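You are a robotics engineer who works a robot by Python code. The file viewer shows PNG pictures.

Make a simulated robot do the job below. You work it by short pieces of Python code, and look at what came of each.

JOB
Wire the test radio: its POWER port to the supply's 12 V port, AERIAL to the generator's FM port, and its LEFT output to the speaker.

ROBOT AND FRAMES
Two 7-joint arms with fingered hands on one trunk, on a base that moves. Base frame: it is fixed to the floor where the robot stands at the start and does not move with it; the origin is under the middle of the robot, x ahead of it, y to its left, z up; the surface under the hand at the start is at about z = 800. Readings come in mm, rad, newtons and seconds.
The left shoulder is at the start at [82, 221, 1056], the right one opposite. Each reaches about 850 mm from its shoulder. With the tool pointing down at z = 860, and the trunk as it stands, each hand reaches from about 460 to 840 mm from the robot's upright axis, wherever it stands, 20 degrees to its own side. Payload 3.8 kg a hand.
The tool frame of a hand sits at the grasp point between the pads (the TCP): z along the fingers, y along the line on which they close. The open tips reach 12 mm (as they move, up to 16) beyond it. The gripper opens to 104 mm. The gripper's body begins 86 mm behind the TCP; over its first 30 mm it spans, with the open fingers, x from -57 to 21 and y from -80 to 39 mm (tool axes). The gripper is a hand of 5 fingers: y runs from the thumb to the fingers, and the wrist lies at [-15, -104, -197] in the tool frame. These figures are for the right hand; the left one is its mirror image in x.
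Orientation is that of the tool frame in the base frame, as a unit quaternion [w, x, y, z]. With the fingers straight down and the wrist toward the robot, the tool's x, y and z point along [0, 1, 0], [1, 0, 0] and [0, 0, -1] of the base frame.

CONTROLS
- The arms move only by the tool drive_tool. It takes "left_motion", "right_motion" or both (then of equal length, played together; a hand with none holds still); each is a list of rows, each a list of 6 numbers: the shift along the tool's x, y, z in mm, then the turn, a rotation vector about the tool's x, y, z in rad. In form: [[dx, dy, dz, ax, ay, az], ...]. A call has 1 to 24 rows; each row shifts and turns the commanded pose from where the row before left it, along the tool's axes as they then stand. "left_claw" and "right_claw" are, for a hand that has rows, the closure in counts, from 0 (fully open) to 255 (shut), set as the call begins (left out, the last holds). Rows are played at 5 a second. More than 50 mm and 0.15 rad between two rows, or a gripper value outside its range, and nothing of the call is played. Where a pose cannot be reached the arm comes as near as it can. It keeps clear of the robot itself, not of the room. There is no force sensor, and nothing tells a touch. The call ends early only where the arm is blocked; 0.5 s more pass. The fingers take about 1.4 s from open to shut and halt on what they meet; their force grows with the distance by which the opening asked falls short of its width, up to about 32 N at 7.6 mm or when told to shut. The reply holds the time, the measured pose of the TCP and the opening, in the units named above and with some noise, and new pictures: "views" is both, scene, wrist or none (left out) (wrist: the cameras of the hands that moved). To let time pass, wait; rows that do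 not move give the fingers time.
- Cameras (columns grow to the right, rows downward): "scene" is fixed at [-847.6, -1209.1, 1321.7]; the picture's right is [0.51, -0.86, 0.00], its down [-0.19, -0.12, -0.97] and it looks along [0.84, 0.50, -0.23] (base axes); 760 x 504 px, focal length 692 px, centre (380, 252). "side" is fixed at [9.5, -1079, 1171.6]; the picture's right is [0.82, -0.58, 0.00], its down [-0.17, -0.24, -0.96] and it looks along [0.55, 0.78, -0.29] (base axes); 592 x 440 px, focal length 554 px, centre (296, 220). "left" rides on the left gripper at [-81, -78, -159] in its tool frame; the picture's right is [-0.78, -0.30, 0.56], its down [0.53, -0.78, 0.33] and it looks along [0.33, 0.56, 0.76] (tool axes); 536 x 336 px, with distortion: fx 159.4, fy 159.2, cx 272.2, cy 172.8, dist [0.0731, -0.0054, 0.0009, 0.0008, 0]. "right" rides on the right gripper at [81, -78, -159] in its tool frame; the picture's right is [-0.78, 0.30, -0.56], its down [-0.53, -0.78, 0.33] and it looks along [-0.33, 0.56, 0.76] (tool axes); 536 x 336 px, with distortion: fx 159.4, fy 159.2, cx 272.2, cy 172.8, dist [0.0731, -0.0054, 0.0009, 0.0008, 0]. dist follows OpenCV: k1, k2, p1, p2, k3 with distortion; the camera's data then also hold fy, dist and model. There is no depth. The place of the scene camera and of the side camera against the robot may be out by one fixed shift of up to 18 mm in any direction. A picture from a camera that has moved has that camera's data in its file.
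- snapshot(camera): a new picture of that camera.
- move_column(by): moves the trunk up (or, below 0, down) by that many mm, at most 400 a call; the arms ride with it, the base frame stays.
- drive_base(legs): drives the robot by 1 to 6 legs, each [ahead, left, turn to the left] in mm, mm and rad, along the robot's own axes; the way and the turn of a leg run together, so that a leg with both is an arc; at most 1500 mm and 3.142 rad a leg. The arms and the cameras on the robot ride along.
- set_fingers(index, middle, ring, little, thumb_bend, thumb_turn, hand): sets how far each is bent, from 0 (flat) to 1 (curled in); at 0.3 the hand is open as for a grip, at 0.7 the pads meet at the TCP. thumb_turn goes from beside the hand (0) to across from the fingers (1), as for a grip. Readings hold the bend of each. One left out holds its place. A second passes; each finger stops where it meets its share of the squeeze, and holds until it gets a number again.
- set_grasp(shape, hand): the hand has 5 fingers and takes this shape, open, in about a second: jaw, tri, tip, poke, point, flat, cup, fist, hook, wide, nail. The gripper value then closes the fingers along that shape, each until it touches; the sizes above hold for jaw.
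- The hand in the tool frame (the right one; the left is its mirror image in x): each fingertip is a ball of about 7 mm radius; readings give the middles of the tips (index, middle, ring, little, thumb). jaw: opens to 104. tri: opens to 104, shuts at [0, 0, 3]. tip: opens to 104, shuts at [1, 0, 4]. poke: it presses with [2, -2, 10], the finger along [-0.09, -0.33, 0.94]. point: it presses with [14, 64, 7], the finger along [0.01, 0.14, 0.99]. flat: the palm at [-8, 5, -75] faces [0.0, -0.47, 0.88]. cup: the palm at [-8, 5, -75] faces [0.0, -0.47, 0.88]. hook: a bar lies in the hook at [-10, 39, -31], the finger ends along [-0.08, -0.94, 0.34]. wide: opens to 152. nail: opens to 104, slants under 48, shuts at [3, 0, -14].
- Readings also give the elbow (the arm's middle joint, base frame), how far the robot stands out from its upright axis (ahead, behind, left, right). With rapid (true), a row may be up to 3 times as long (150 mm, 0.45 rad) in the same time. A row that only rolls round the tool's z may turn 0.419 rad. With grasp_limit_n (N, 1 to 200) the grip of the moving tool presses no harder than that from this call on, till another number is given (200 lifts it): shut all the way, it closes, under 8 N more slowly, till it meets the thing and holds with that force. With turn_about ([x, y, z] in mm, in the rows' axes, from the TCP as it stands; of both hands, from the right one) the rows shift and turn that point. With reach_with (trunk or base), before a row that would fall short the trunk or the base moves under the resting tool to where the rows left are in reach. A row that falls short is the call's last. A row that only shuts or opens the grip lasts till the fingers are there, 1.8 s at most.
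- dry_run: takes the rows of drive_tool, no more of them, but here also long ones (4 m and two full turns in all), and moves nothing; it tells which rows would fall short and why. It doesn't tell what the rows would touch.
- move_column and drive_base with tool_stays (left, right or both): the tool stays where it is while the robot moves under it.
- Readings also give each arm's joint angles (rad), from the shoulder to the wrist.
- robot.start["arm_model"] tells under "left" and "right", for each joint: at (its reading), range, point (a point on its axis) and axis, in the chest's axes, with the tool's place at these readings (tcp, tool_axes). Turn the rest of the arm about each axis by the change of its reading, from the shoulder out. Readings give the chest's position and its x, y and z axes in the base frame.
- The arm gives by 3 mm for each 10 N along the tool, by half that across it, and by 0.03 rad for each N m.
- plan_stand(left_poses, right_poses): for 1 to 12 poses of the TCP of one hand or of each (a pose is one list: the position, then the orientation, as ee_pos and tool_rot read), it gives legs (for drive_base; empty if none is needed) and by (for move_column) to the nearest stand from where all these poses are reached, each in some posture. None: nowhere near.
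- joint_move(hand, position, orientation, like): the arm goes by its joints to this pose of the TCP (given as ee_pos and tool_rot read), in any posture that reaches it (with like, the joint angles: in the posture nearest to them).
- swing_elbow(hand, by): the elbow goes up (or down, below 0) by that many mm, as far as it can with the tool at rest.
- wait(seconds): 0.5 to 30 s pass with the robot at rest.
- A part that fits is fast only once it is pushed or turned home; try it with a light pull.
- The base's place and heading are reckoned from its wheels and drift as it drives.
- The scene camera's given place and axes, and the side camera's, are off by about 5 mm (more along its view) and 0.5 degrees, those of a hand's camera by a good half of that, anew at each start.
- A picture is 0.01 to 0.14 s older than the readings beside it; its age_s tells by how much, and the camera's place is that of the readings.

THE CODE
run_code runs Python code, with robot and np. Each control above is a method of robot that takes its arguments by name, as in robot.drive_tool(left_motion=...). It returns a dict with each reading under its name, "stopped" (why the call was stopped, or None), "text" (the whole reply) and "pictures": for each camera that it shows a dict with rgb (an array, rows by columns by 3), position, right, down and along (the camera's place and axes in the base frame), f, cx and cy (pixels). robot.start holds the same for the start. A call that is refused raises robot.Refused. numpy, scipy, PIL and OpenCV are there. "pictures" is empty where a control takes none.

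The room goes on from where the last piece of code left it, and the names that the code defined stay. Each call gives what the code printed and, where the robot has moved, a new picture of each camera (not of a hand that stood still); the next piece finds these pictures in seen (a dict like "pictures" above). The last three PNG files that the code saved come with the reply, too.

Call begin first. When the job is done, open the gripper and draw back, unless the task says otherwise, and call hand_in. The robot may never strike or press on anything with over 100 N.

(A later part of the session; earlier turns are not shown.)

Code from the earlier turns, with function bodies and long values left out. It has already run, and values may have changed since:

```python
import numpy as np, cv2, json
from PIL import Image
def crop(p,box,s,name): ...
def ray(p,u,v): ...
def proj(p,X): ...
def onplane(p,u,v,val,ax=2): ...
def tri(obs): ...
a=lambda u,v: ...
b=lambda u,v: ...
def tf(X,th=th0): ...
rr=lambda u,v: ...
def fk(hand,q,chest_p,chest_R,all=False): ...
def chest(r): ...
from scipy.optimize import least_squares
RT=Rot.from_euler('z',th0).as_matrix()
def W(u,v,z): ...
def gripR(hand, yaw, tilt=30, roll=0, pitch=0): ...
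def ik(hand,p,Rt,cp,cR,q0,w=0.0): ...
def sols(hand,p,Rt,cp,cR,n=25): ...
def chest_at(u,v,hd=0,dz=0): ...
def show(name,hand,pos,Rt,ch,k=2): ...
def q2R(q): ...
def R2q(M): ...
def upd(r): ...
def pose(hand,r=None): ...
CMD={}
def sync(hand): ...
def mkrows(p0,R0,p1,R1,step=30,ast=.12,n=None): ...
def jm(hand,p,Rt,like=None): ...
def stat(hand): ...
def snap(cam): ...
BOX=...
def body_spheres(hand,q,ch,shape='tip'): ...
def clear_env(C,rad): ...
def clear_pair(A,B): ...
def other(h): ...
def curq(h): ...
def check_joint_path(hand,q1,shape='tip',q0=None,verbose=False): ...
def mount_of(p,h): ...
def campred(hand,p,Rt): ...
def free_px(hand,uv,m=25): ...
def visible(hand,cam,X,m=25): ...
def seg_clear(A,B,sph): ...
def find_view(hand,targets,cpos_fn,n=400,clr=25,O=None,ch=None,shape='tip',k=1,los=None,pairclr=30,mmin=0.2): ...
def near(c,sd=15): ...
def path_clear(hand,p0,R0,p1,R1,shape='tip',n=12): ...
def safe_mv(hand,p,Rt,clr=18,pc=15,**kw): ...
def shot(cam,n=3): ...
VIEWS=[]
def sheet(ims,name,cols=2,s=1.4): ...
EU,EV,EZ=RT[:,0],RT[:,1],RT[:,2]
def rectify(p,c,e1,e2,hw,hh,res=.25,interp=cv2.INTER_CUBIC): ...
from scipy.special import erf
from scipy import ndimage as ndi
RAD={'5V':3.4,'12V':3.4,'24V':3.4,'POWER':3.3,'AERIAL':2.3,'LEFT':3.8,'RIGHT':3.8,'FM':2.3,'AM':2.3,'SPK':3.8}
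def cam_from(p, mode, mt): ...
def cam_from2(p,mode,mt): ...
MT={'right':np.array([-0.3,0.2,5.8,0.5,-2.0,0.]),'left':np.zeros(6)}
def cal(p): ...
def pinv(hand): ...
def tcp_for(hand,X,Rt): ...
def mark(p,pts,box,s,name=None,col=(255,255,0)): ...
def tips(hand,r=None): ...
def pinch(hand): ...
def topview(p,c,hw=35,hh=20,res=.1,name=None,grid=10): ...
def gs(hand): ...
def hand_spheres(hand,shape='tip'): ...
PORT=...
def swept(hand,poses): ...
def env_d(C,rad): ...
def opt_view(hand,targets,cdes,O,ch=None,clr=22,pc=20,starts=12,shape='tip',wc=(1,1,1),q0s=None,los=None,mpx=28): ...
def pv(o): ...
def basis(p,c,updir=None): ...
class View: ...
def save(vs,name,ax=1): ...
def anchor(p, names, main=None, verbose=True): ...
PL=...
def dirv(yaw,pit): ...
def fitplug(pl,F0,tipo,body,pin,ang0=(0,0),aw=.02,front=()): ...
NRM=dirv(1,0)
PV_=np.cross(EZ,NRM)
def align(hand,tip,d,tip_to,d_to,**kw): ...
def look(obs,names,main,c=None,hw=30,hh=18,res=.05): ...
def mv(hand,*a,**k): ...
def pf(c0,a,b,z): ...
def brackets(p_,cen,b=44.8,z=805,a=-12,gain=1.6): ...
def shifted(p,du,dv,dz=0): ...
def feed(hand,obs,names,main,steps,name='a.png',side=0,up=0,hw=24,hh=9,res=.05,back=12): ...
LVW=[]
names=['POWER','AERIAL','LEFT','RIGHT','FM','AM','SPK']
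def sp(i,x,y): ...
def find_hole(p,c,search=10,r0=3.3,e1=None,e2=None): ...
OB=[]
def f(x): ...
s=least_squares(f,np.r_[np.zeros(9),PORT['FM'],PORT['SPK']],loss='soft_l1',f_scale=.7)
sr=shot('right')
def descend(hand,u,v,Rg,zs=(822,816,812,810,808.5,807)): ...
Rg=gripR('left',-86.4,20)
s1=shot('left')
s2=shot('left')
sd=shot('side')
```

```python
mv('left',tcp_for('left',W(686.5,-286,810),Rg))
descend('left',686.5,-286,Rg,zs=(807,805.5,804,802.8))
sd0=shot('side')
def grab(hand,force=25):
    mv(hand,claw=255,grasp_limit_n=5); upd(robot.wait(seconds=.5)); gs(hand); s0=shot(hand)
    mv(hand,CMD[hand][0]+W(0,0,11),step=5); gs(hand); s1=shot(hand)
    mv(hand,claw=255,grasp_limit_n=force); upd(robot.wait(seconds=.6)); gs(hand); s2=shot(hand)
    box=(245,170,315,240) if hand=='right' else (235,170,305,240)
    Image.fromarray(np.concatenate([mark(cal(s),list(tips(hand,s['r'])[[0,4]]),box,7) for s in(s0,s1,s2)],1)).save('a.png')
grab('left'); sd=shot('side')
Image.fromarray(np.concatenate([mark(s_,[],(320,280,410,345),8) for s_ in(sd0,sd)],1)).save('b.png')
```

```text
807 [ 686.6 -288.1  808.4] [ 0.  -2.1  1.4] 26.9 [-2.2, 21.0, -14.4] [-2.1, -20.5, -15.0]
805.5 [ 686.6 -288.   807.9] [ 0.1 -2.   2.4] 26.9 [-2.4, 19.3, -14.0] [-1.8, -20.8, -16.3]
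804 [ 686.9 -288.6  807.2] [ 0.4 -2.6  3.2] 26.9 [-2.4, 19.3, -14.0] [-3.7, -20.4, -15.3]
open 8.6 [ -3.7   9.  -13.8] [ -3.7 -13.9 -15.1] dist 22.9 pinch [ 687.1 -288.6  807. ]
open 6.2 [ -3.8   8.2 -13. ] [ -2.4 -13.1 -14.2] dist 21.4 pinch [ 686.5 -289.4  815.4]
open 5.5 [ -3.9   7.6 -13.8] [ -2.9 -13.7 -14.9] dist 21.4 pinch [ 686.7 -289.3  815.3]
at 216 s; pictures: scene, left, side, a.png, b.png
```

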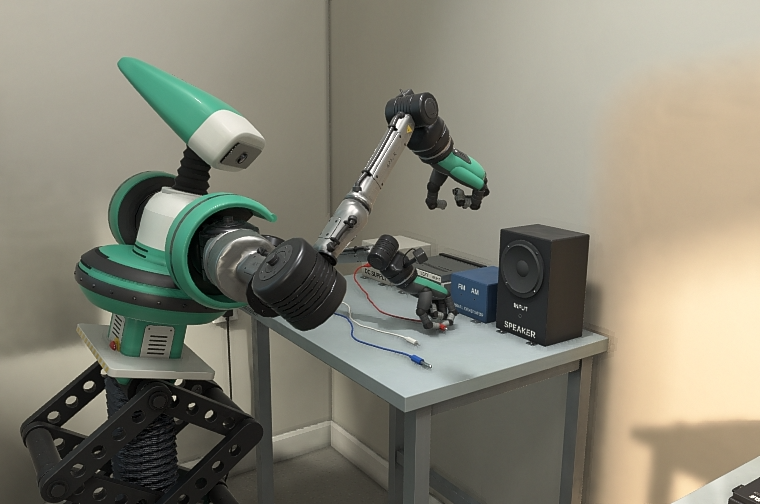

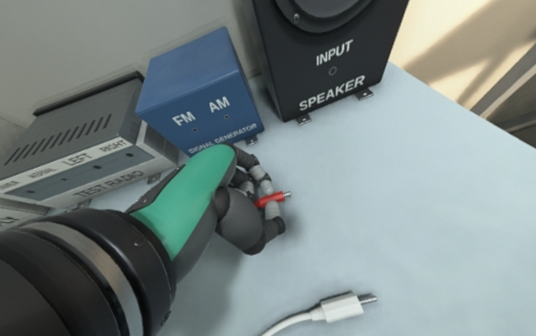

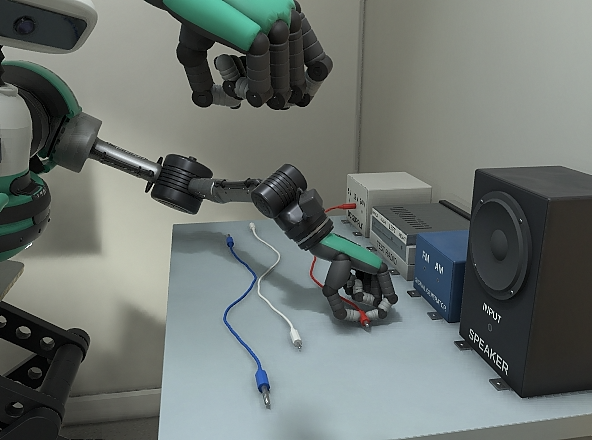

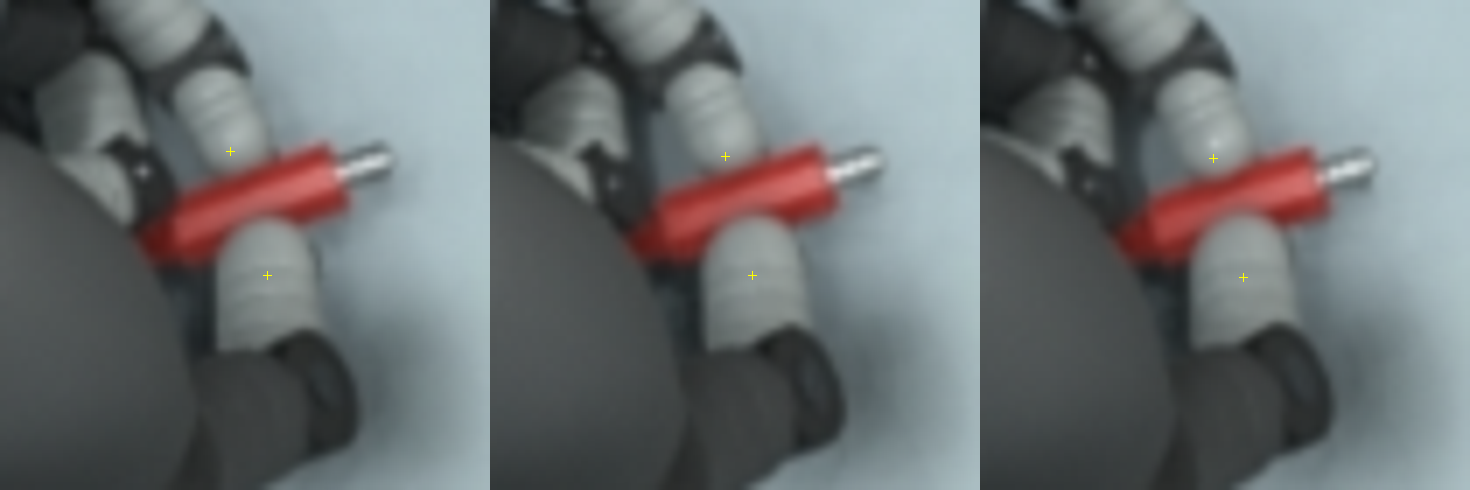

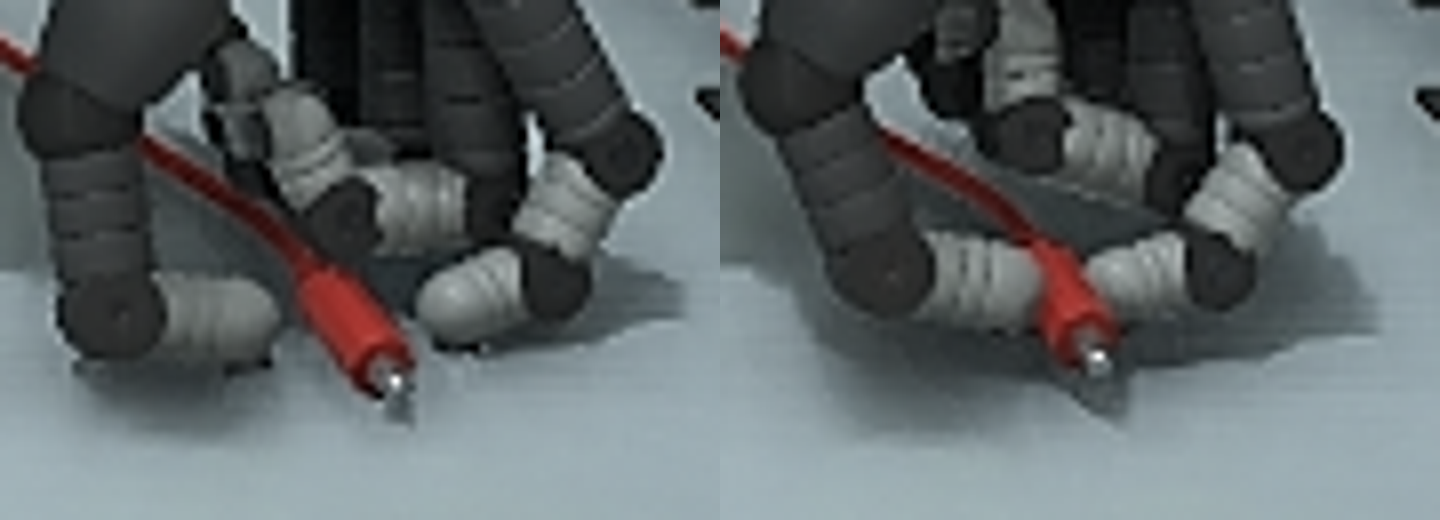

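```python
mv('left',tcp_for('left',W(690,-285,855),Rg),step=12)
Ri=gripR('left',1,16,-28); Rh=gripR('left',-15,18,-20)
mv('left',tcp_for('left',W(725,-170,862),Rh),Rh,step=12,ast=.08); gs('left')
sa=shot('side')
c0=W(*PORT['POWER'])
mv('left',tcp_for('left',c0-62*NRM+W(0,2,2),Ri),Ri,step=12,ast=.08); gs('left'); stat('left')
O=swept('left',[(tcp_for('left',c0-g*NRM,R_),R_) for g in(62,40,14) for R_ in(Ri,gripR('left',1,8,-28))])
res=opt_view('right',[c0,c0-45*NRM],tuple(np.array(PORT['POWER'])+[-65,-100,2]),O)
for o in res[:5]: pv(o)
```

```text
open 4.8 [ -4.7   7.7 -13.7] [ -4.2 -13.1 -15.1] dist 20.9 pinch [ 724.5 -172.4  861.4]
open 5.1 [ -3.8   8.3 -14.4] [ -4.2 -13.1 -15.1] dist 21.4 pinch [736.9  14.9 852.6]
left T [738.    8.1 839.7] err [-0.1 -2.1 -0.6] rot [0.12, 0.18, -0.04] open 5.1 q [1.496, 0.545, -1.098, 1.442, 0.956, -1.782, 2.452] elb [421.4 204.3 981.3]
cost 66 cam [701. -80. 863.] tcp [868. -57. 961.] env 22 pair 19 vis 0.00 [1.64, 0.21, -1.74, 1.04, -1.32, -0.71, 2.07] elb [ 459. -397.  995.] px [ 96. 125.]
cost 113 cam [ 705. -103.  887.] tcp [881. -47. 947.] env 21 pair 20 vis 0.00 [1.32, 0.12, -0.95, 0.99, -0.43, 0.08, 0.49] elb [ 438. -376.  928.] px [134. 114.]
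cost 116 cam [692. -85. 877.] tcp [870. -64. 952.] env 21 pair 19 vis 0.00 [1.29, 0.19, -1.07, 1.15, -1.32, -0.26, 1.45] elb [ 432. -395.  919.] px [115. 113.]
cost 963 cam [667. -81. 982.] tcp [ 726. -169.  819.] env 21 pair 19 vis 0.00 [1.73, 0.41, -1.56, 1.53, 0.85, -1.38, 1.45] elb [ 452. -454. 1028.] px [76. 28.]
cost 963 cam [667. -81. 982.] tcp [ 726. -169.  819.] env 21 pair 19 vis 0.00 [1.73, 0.41, -1.56, 1.53, 0.85, -1.38, 1.45] elb [ 452. -454. 1028.] px [76. 28.]
at 224 s; pictures: scene, left, side
```

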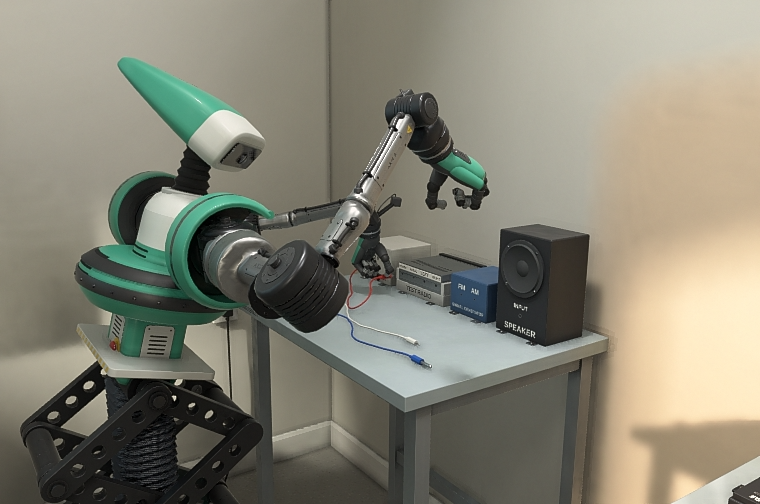

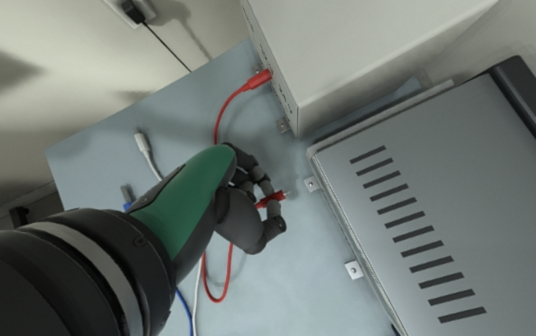

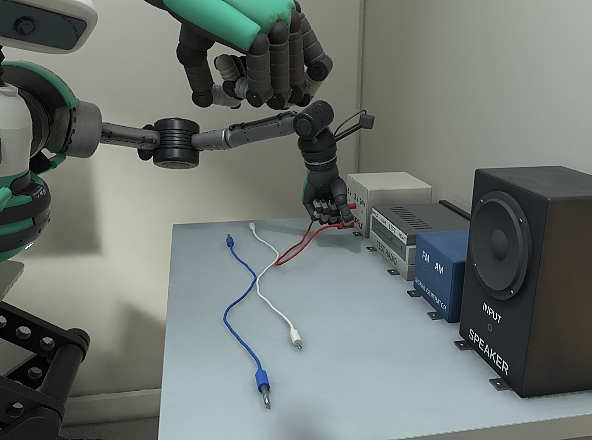

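```python
def check_route(hand,wps):
    p0,R0=CMD[hand]; rows=[]; worst=[1e9,1e9]
    for p,Rt in wps:
        e=path_clear(hand,p0,R0,p,Rt,n=16); worst=np.minimum(worst,e); print('  leg',np.round(e))
        rows+=mkrows(p0,R0,p,Rt,n=24//len(wps)); p0,R0=p,Rt
    t=robot.dry_run(**{hand+'_motion':rows})['text']; ok=t.startswith('every row'); print(t.split('\n')[0] if ok else t)
    return ok,worst
def route(hand,wps,clr=18,pc=15,step=22):
    ok,w=check_route(hand,wps)
    if not ok or w[0]<clr or w[1]<pc: print('route not taken'); return False
    for p,Rt in wps: mv(hand,p,Rt,step=step,ast=.11); stat(hand)
    upd(robot.wait(seconds=.5)); return True
ob=res[0]
route('right',[(ob['p']+W(-70,-110,150),ob['R']),(ob['p']+W(-15,-60,50),ob['R']),(ob['p'],ob['R'])])
```

```text
leg [103. 124.]
  leg [64. 86.]
  leg [22. 31.]
every row is in reach
right T [ 799.  -169.4 1108.9] err [ 1.  -2.7 -1.8] rot [-0.11, -0.05, 0.08] open 26.4 q [1.415, 0.67, -1.059, 1.716, -0.787, -0.297, 1.216] elb [ 403.7 -531.4  973.5]
right T [ 853.2 -118.6 1009. ] err [ 0.1 -2.  -1.7] rot [0.02, -0.11, 0.11] open 26.4 q [1.239, 0.356, -0.972, 1.33, -1.794, -0.255, 1.953] elb [ 417.7 -442.8  912.3]
right T [867.1 -56.9 959.6] err [-1.  -0.2 -1.1] rot [-0.03, -0.06, 0.16] open 26.4 q [1.307, 0.169, -1.14, 1.042, -1.902, -0.426, 2.093] elb [ 433.4 -388.5  918.6]
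at 233 s; pictures: scene, right, side
```

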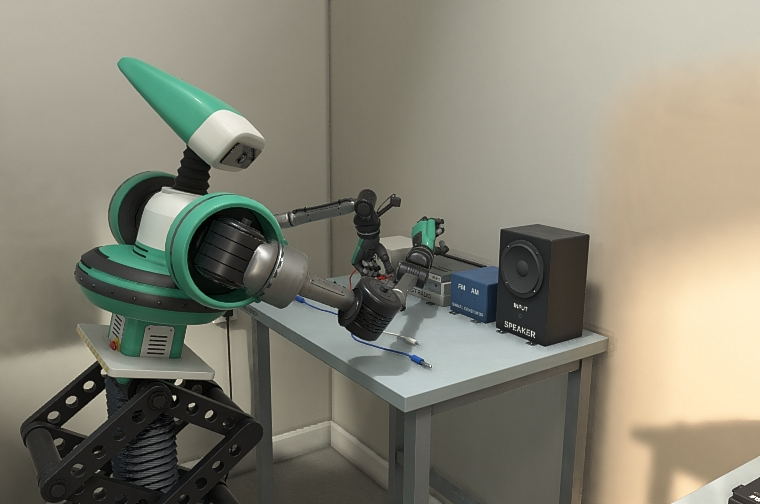

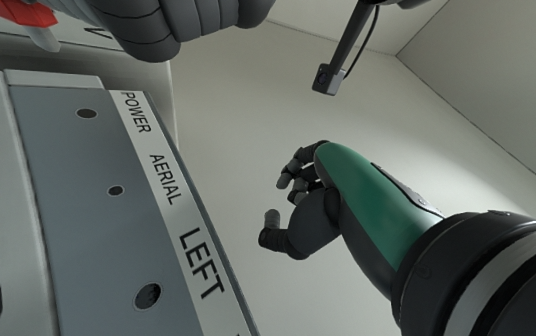

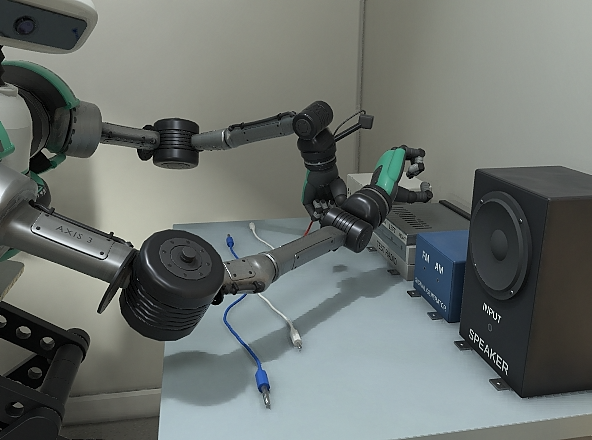

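```python
upd(robot.swing_elbow(hand='right',by=60)); stat('right')
mv('left',CMD['left'][0]+18*NRM,step=6); upd(robot.wait(seconds=.5)); gs('left')
RN=['POWER','AERIAL','LEFT','RIGHT']
so=shot('right'); sw=shot('left')
co=anchor(so,RN[:3],'POWER'); cw=cal(sw)
c=c0-30*NRM; vo=View(co,c); vw=View(cw,c); vo.cross(c0); vw.cross(c0); vo.ticks(); vw.ticks()
rc=(W(*PORT['POWER'])+W(*PORT['RIGHT']))/2
refs=[anchor(VIEWS[2],RN),anchor(LVW[0],RN)]
save([vo,vw],'a.png',0)
Image.fromarray(np.concatenate([brackets(p_,rc,b=57) for p_ in refs+[cw]],0)).save('b.png')
```

```text
right T [867.9 -58.3 959.4] err [-0.1 -1.6 -1.3] rot [-0.11, -0.05, 0.08] open 26.4 q [1.567, 0.218, -1.62, 1.038, -1.424, -0.66, 2.054] elb [ 454.5 -399.7  982.3]
open 5.0 [ -5.7   7.9 -14.2] [ -5.3 -13.1 -15.1] dist 21.0 pinch [755.   14.5 852.9]
anchor ['POWER', 'AERIAL', 'LEFT'] [ 3.7 -2.4 -0.9] [ 1.  -0.4  0.4] res [-0.1 -0.2  1.4  1.1 -1.  -0.3]
anchor ['POWER', 'AERIAL', 'LEFT'] [1.6 0.5 0.3] [-0.4  0.   0.6] res [-0.4 -0.   0.4  0.2  0.  -0.3]
anchor ['POWER', 'AERIAL', 'LEFT', 'RIGHT'] [ 0.2 -0.4 -0. ] [ 0.2 -0.1 -0.2] res [-0.2  0.3  0.1 -0.8 -0.   0.3  0.1  0.1]
at 235 s; pictures: scene, left, side, a.png, b.png
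```

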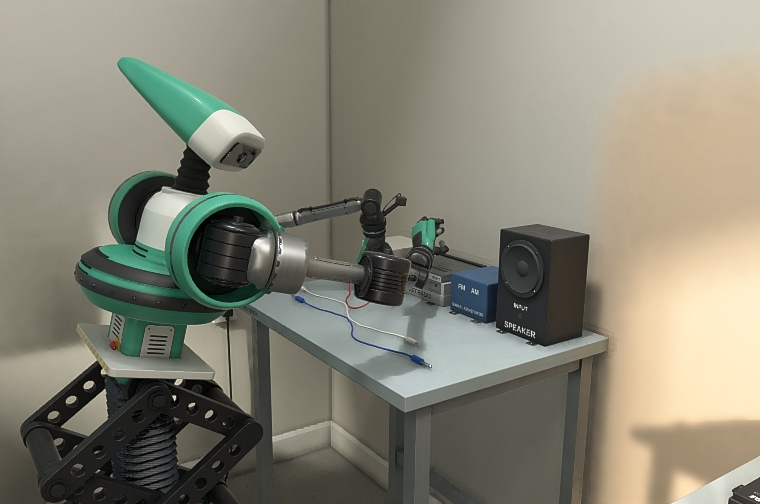

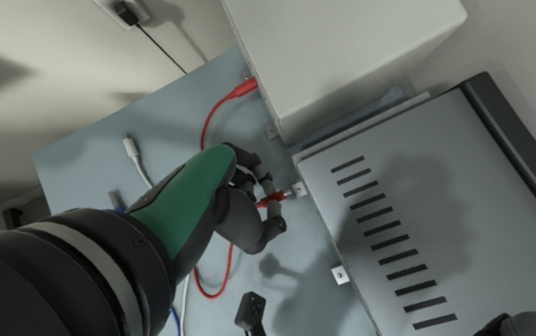

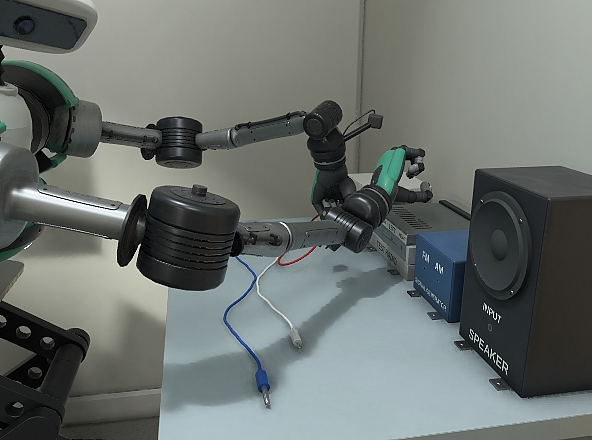

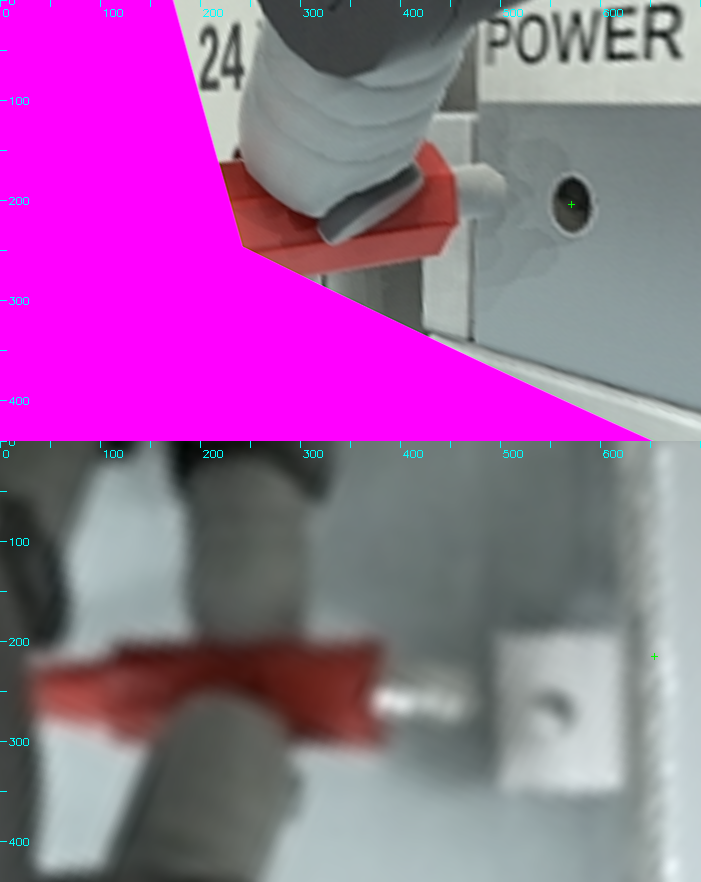

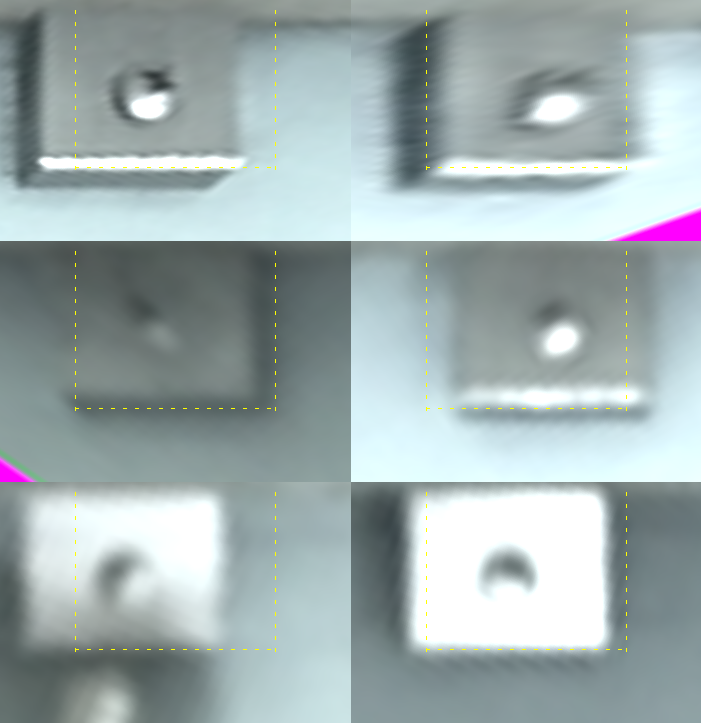

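```python
for i,k in enumerate(RN): PORT[k]=tuple(tf(W(799.0,16.1,851.2)-i*46.65*PV_))
co=anchor(so,RN[:3],'POWER'); cw2=shifted(cw,0,-2.7)
def remap(o,p): return (p,o[1],o[2])
A=lambda x,y: remap(vo.obs(x,y),co); B=lambda x,y: remap(vw.obs(x,y),cw2)
F,d=fitplug(PL['red'],c0-27*NRM,[A(507,188),B(476,260)],[A(440,254),A(310,276),A(425,141),A(230,161),B(120,203),B(370,198),B(120,300),B(370,306)],[A(470,164),A(470,219)],(0,5),front=[B(380,253)])
vo=View(co,c); vw=View(cw2,c); vo.cross(c0); vw.cross(c0);vo.plug(F,d,PL['red']);vw.plug(F,d,PL['red']);save([vo,vw],'a.png',0)
def rel(X,c0): return np.array([(X-c0)@NRM,(X-c0)@PV_,(X-c0)[2]])
print(rel(F+d*PL['red']['L'],c0))
```

```text
anchor ['POWER', 'AERIAL', 'LEFT'] [ 3.4 -1.9 -1. ] [ 1.2 -0.5 -0.5] res [ 0.  -0.   0.4  0.  -0.4  0. ]
F [772.5   9.8 853.6] tip [781.8   7.9 854.3] yaw -11.6 pitch 4.5 dr [0.1 0. ] res [-0.2  0.4 -0.1 -0.4 -1.   0.   0.3  0.1 -0.   0.1  0.5  0.   0.  -4.8 -0.6  4.8  0.   0.2 -0.1]
[-17.4  -7.9   3.1]
at 235 s; pictures: a.png
```

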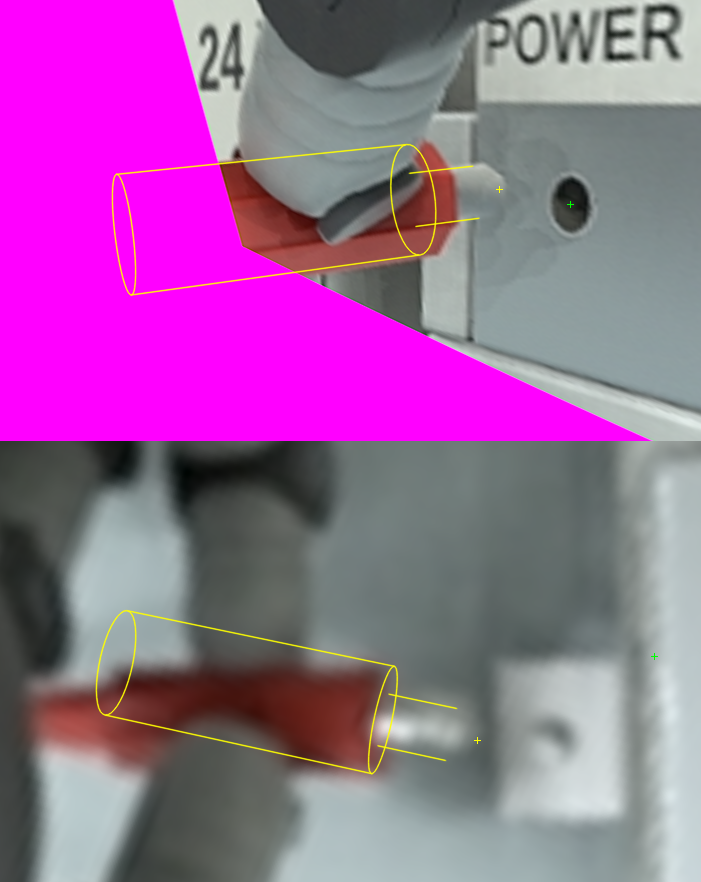

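```python
def fitplug(pl,F0,tipo,body,pin,ang0=(0,0),aw=.02,front=(),rim=()):
    R_=lambda l:[ray(*o) for o in l]; tipo,body,pin,front,rim=R_(tipo),R_(body),R_(pin),R_(front),R_(rim)
    def f(x,soft=0):
        F=x[:3];d=dirv(x[3],x[4]);T=F+d*pl['L'];out=[]
        for o,r_ in tipo:
            w=d-r_*(d@r_); w/=np.linalg.norm(w); Ta=T-d*pl['rp']*.8+w*pl['rp']*.8
            e=(Ta-o)-r_*((Ta-o)@r_); out+=list(e*.7)
        for o,r_ in front: out+=list((F-o)-r_*((F-o)@r_))
        for o,r_ in rim:
            w=d-r_*(d@r_); w/=np.linalg.norm(w); k=w-d*(w@d); k/=np.linalg.norm(k); out.append((F+k*pl['rb']*.95-o)@w)
        for l,rr_ in((body,pl['rb']+x[5]),(pin,pl['rp']+x[6])):
            for o,r_ in l:
                n=np.cross(r_,d);n/=np.linalg.norm(n); out.append(0 if soft else abs((F-o)@n)-rr_)
        return np.r_[out,x[5]*.7,x[6]*1.5,(x[3]-ang0[0])*(1 if soft else aw),(x[4]-ang0[1])*(1 if soft else aw),(F-F0)*.02]
    s=least_squares(f,np.r_[F0,ang0,0,0],args=(1,)); s=least_squares(f,s.x); x=s.x; d=dirv(x[3],x[4])
    print('F',tf(x[:3]),'tip rel',rel(x[:3]+d*pl['L'],c0),'yaw %.1f pitch %.1f'%(x[3],x[4]),'dr',x[5:],'res',s.fun[:-7])
    return x[:3],d
F,d=fitplug(PL['red'],c0-27*NRM,[A(507,188),B(476,260)],[A(440,254),A(310,276),A(425,141),A(230,161),B(120,203),B(370,198),B(120,300),B(370,306)],[A(470,164),A(470,219)],(0,5),front=[B(380,253)],rim=[A(457,197)])
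vo=View(co,c); vw=View(cw2,c); vo.cross(c0); vw.cross(c0);vo.plug(F,d,PL['red']);vw.plug(F,d,PL['red']);save([vo,vw],'a.png',0)
```

```text
F [773.6  11.8 853.3] tip rel [-16.   -4.2   2.7] yaw -1.1 pitch 3.8 dr [0.  0.1] res [-0.5  1.1 -0.   0.9 -0.4 -0.   1.  -1.  -0.1 -1.7  0.4  0.4  0.2  0.3 -0.5  0.5 -0.5 -0.6  0.1  0.1]
at 235 s; pictures: a.png
```

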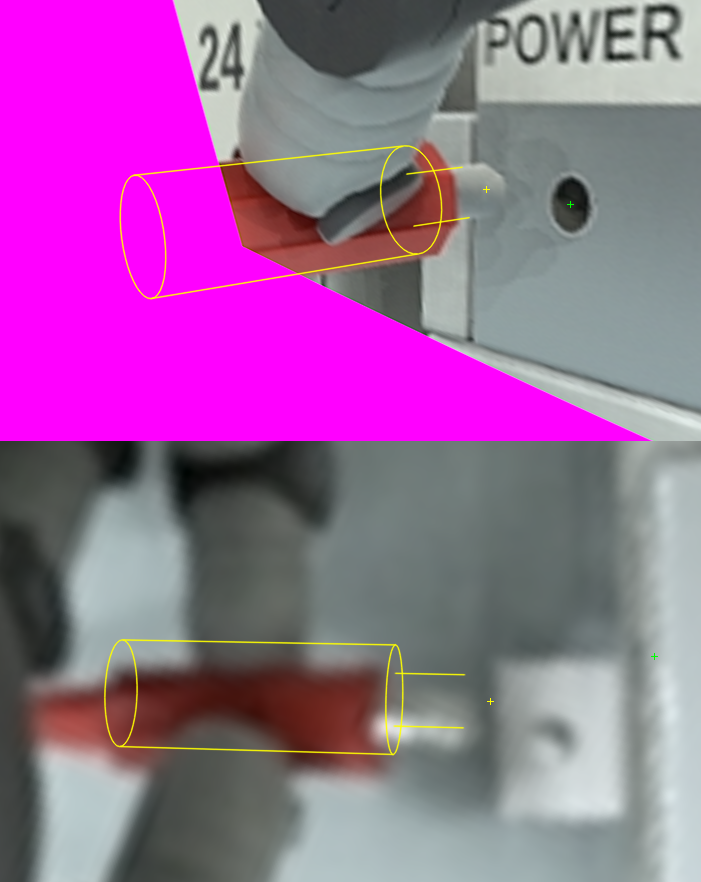

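```python
A=vo.obs;B=vw.obs
F,d=fitplug(PL['red'],c0-27*NRM,[A(507,188),B(476,287)],[A(440,254),A(310,276),A(425,141),A(230,161),B(120,230),B(370,225),B(120,327),B(370,333)],[A(470,164),A(470,219)],(0,5),front=[B(381,280)],rim=[A(457,197)])
vo=View(co,c); vw=View(cw2,c); vo.cross(c0); vw.cross(c0);vo.plug(F,d,PL['red']);vw.plug(F,d,PL['red']);save([vo,vw],'a.png',0)
```

```text
F [772.9   9.4 853.6] tip rel [-16.7  -6.5   3. ] yaw -0.5 pitch 3.7 dr [-0.1  0.1] res [-0.2  0.5  0.   0.5 -0.  -0.   0.4 -0.5 -0.  -0.7  0.3  0.3  0.2  0.2 -0.5  0.3 -0.4 -0.4  0.1  0. ]
at 235 s; pictures: a.png
```

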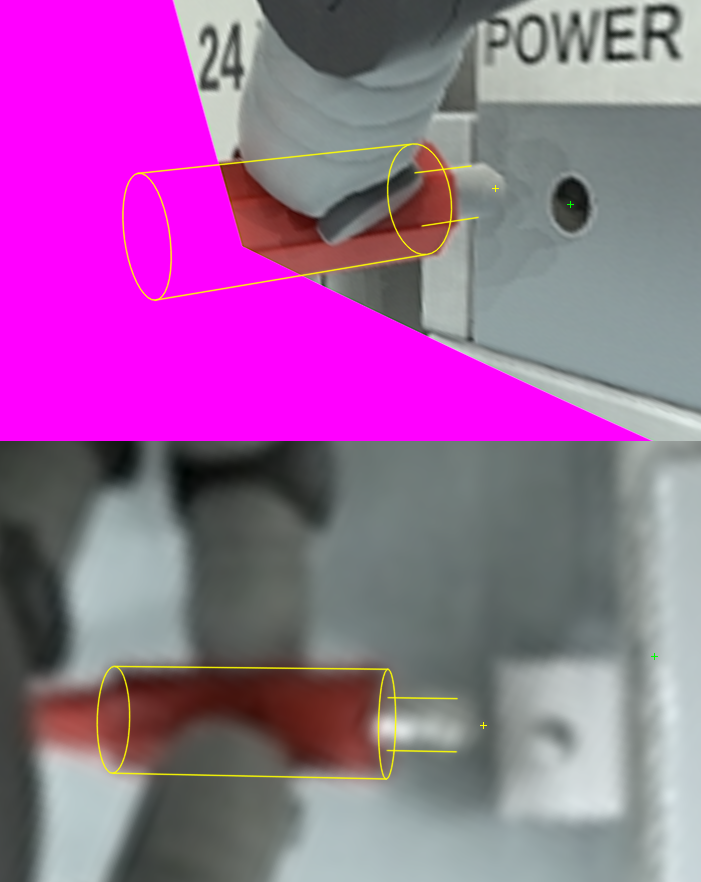

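```python
def unrel(a,c0): return c0+a[0]*NRM+a[1]*PV_+a[2]*EZ
align('left',unrel([-16.0,-6.3,3.0],c0),d,c0-5*NRM,dirv(1,.5),step=2.5,ast=.03); upd(robot.wait(seconds=.5)); stat('left'); gs('left')
vo=look('right',RN[:3],'POWER',hh=12); 
sw=shot('left'); cw=shifted(cal(sw),0,-2.7); vw=View(cw,c0-15*NRM,30,14,.05); vw.ticks(); vw.plug(c0-14.5*NRM,NRM,PL['red']); vw.cross(c0); vo.plug(c0-14.5*NRM,NRM,PL['red'])
save([vo,vw],'a.png',0); Image.fromarray(brackets(cw,rc,b=59.6)).save('b.png')
```

```text
left T [765.7  14.1 838.5] err [-0.7 -2.2 -0.3] rot [0.34, 0.03, 0.24] open 5.0 q [1.546, 0.442, -1.1, 1.204, 0.955, -1.772, 2.365] elb [436.4 178.9 993.3]
open 5.0 [ -5.7   7.9 -14.2] [ -5.3 -13.1 -15.1] dist 21.0 pinch [765.   20.8 851.5]
anchor ['POWER', 'AERIAL', 'LEFT'] [ 3.4 -1.8 -1. ] [ 1.3 -0.6 -0.6] res [ 0.1 -0.   0.1  0.  -0.4  0. ]
at 237 s; pictures: scene, left, side, a.png, b.png
```

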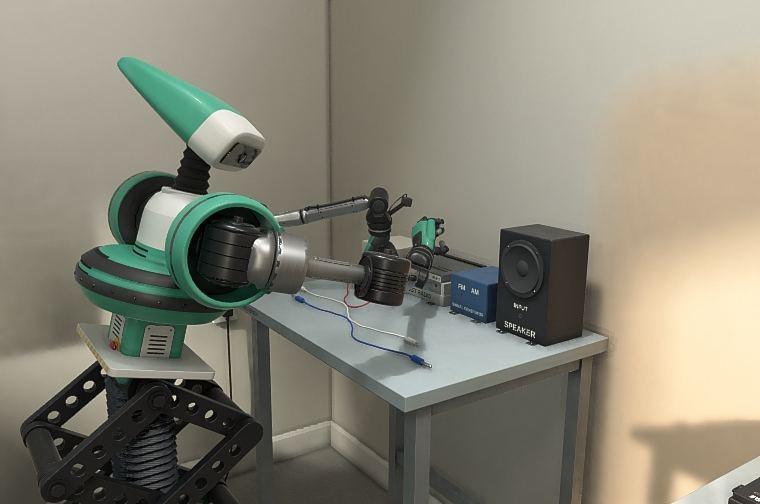

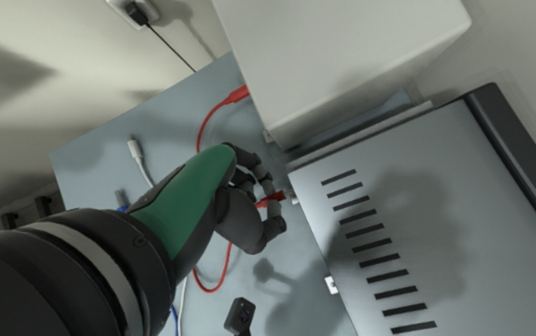

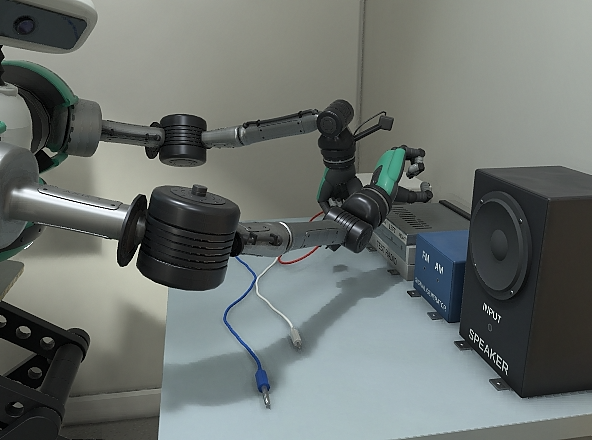

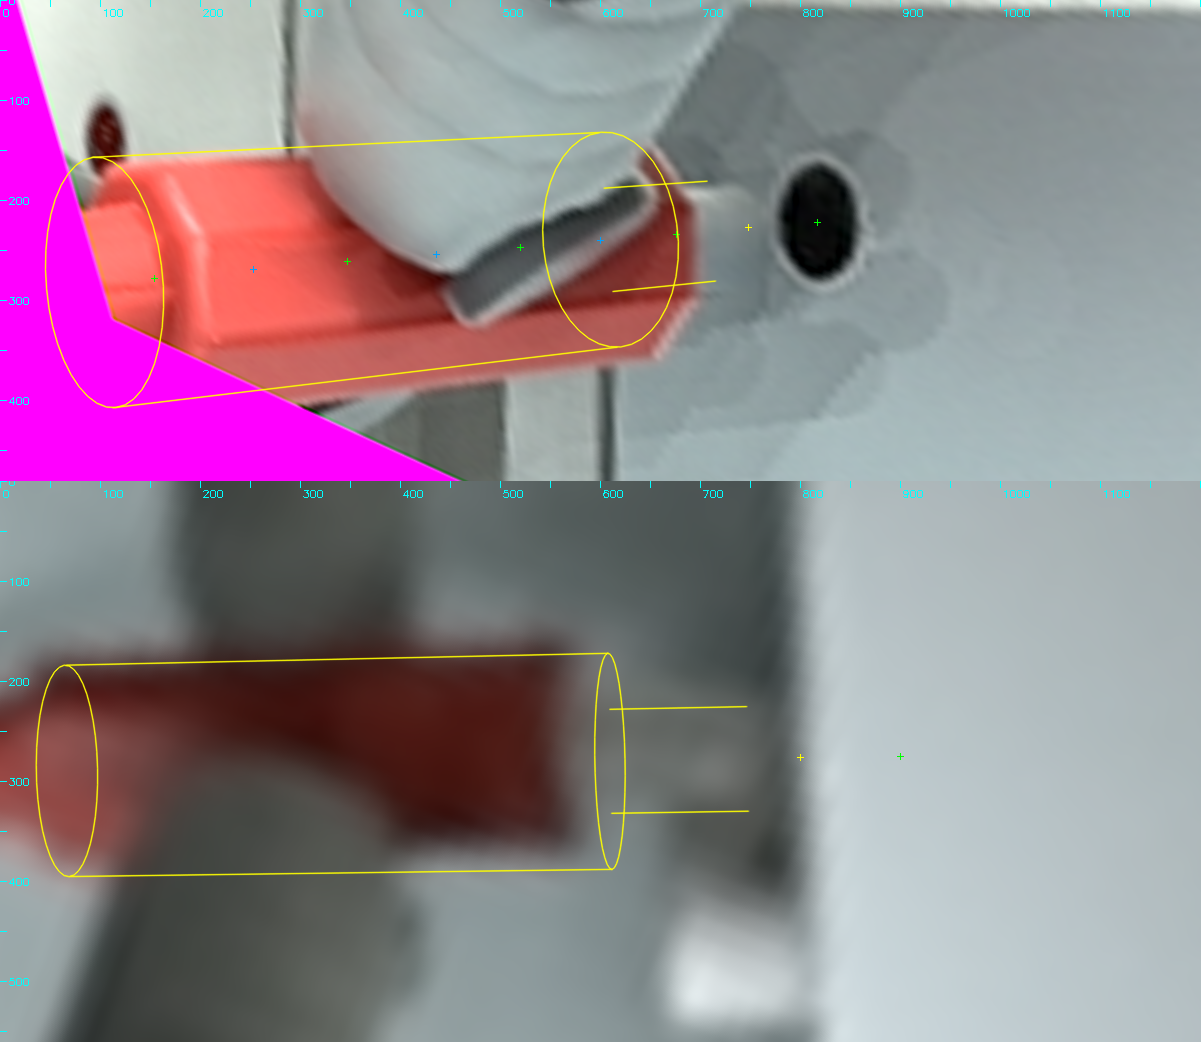

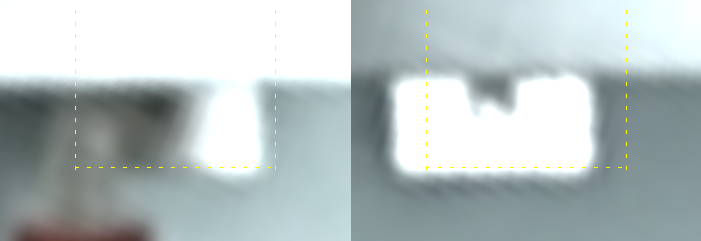

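```python
vs=feed('left','right',RN[1:3],'POWER',[3,2,2],side=1.1,up=.5)
```

```text
3 err [ 0.1 -1.8 -0.6] open 5.0 [ -5.7   7.9 -14.2] [ -5.3 -13.1 -15.1] anchor ['AERIAL', 'LEFT'] [ 3.3 -1.9 -1. ] [ 1.  -0.4 -0.4] res [ 0.5  0.  -0.5  0. ]
2 err [-0.8 -1.3 -1.4] open 4.9 [ -6.2   7.7 -12.7] [ -3.9 -12.7 -15. ] anchor ['AERIAL', 'LEFT'] [ 3.4 -1.9 -1. ] [ 0.9 -0.4 -0.4] res [ 0.5  0.  -0.4  0. ]
2 err [-1.4 -2.2 -0.6] open 4.6 [ -6.2   7.7 -12.7] [ -3.9 -12.7 -15. ] anchor ['AERIAL', 'LEFT'] [ 3.4 -1.9 -1. ] [ 1.  -0.4 -0.4] res [ 0.5  0.  -0.5  0. ]
at 241 s; pictures: scene, left, side, a.png
```

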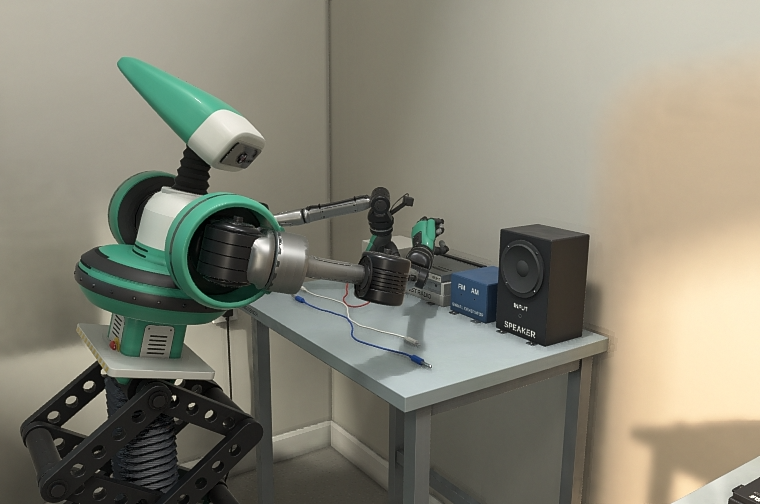

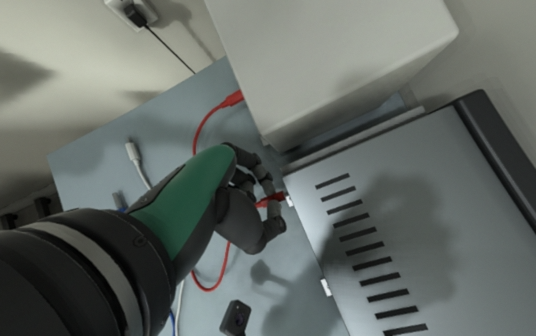

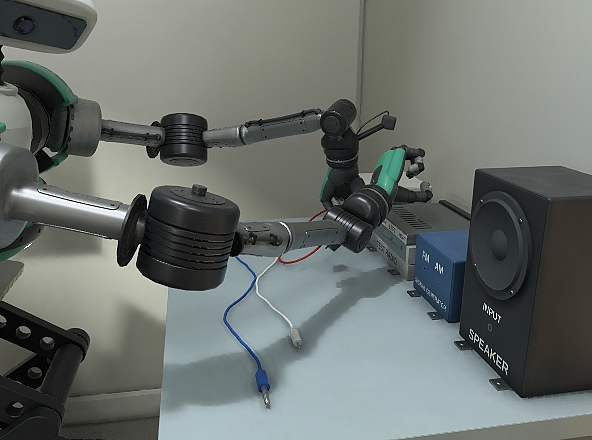

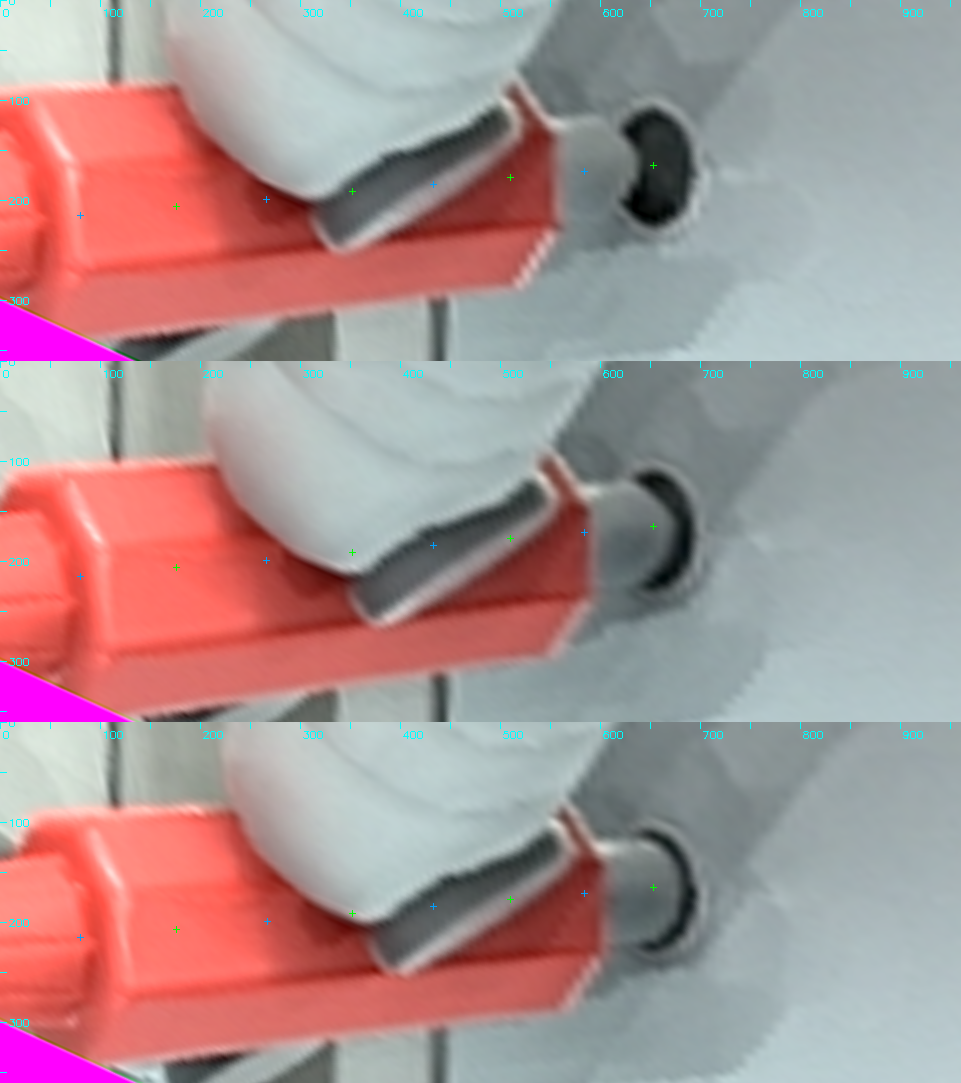

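```python
vs=feed('left','right',RN[1:3],'POWER',[3,3,3,2.5],up=.2)
```

```text
3 err [-1.2 -3.8  0.3] open 3.8 [ -3.9   8.4 -12.5] [ -3.8 -12.1 -15.5] anchor ['AERIAL', 'LEFT'] [ 4.9 -1.6 -0.6] [ 1.  -0.4 -0.5] res [ 0.5  0.1 -0.5 -0. ]
3 err [-2.  -3.4  0.7] open 3.8 [ -3.9   8.4 -12.5] [ -3.8 -12.1 -15.5] anchor ['AERIAL', 'LEFT'] [ 5.  -1.8 -0.6] [ 0.9 -0.4 -0.5] res [ 0.5  0.1 -0.5 -0. ]
3 err [-2.  -4.1  0.3] open 3.8 [ -3.9   8.4 -12.5] [ -3.6 -12.1 -15. ] anchor ['AERIAL', 'LEFT'] [ 4.4 -2.  -1.2] [ 1.1 -0.5 -0.5] res [ 0.6  0.1 -0.6  0. ]
2.5 err [-1.6 -3.  -0.4] open 3.8 [ -3.9   8.4 -12.5] [ -3.6 -12.1 -15. ] anchor ['AERIAL', 'LEFT'] [ 4.2 -2.  -0.8] [ 1.1 -0.5 -0.5] res [ 0.6  0.  -0.5  0. ]
at 246 s; pictures: scene, left, side, a.png
```

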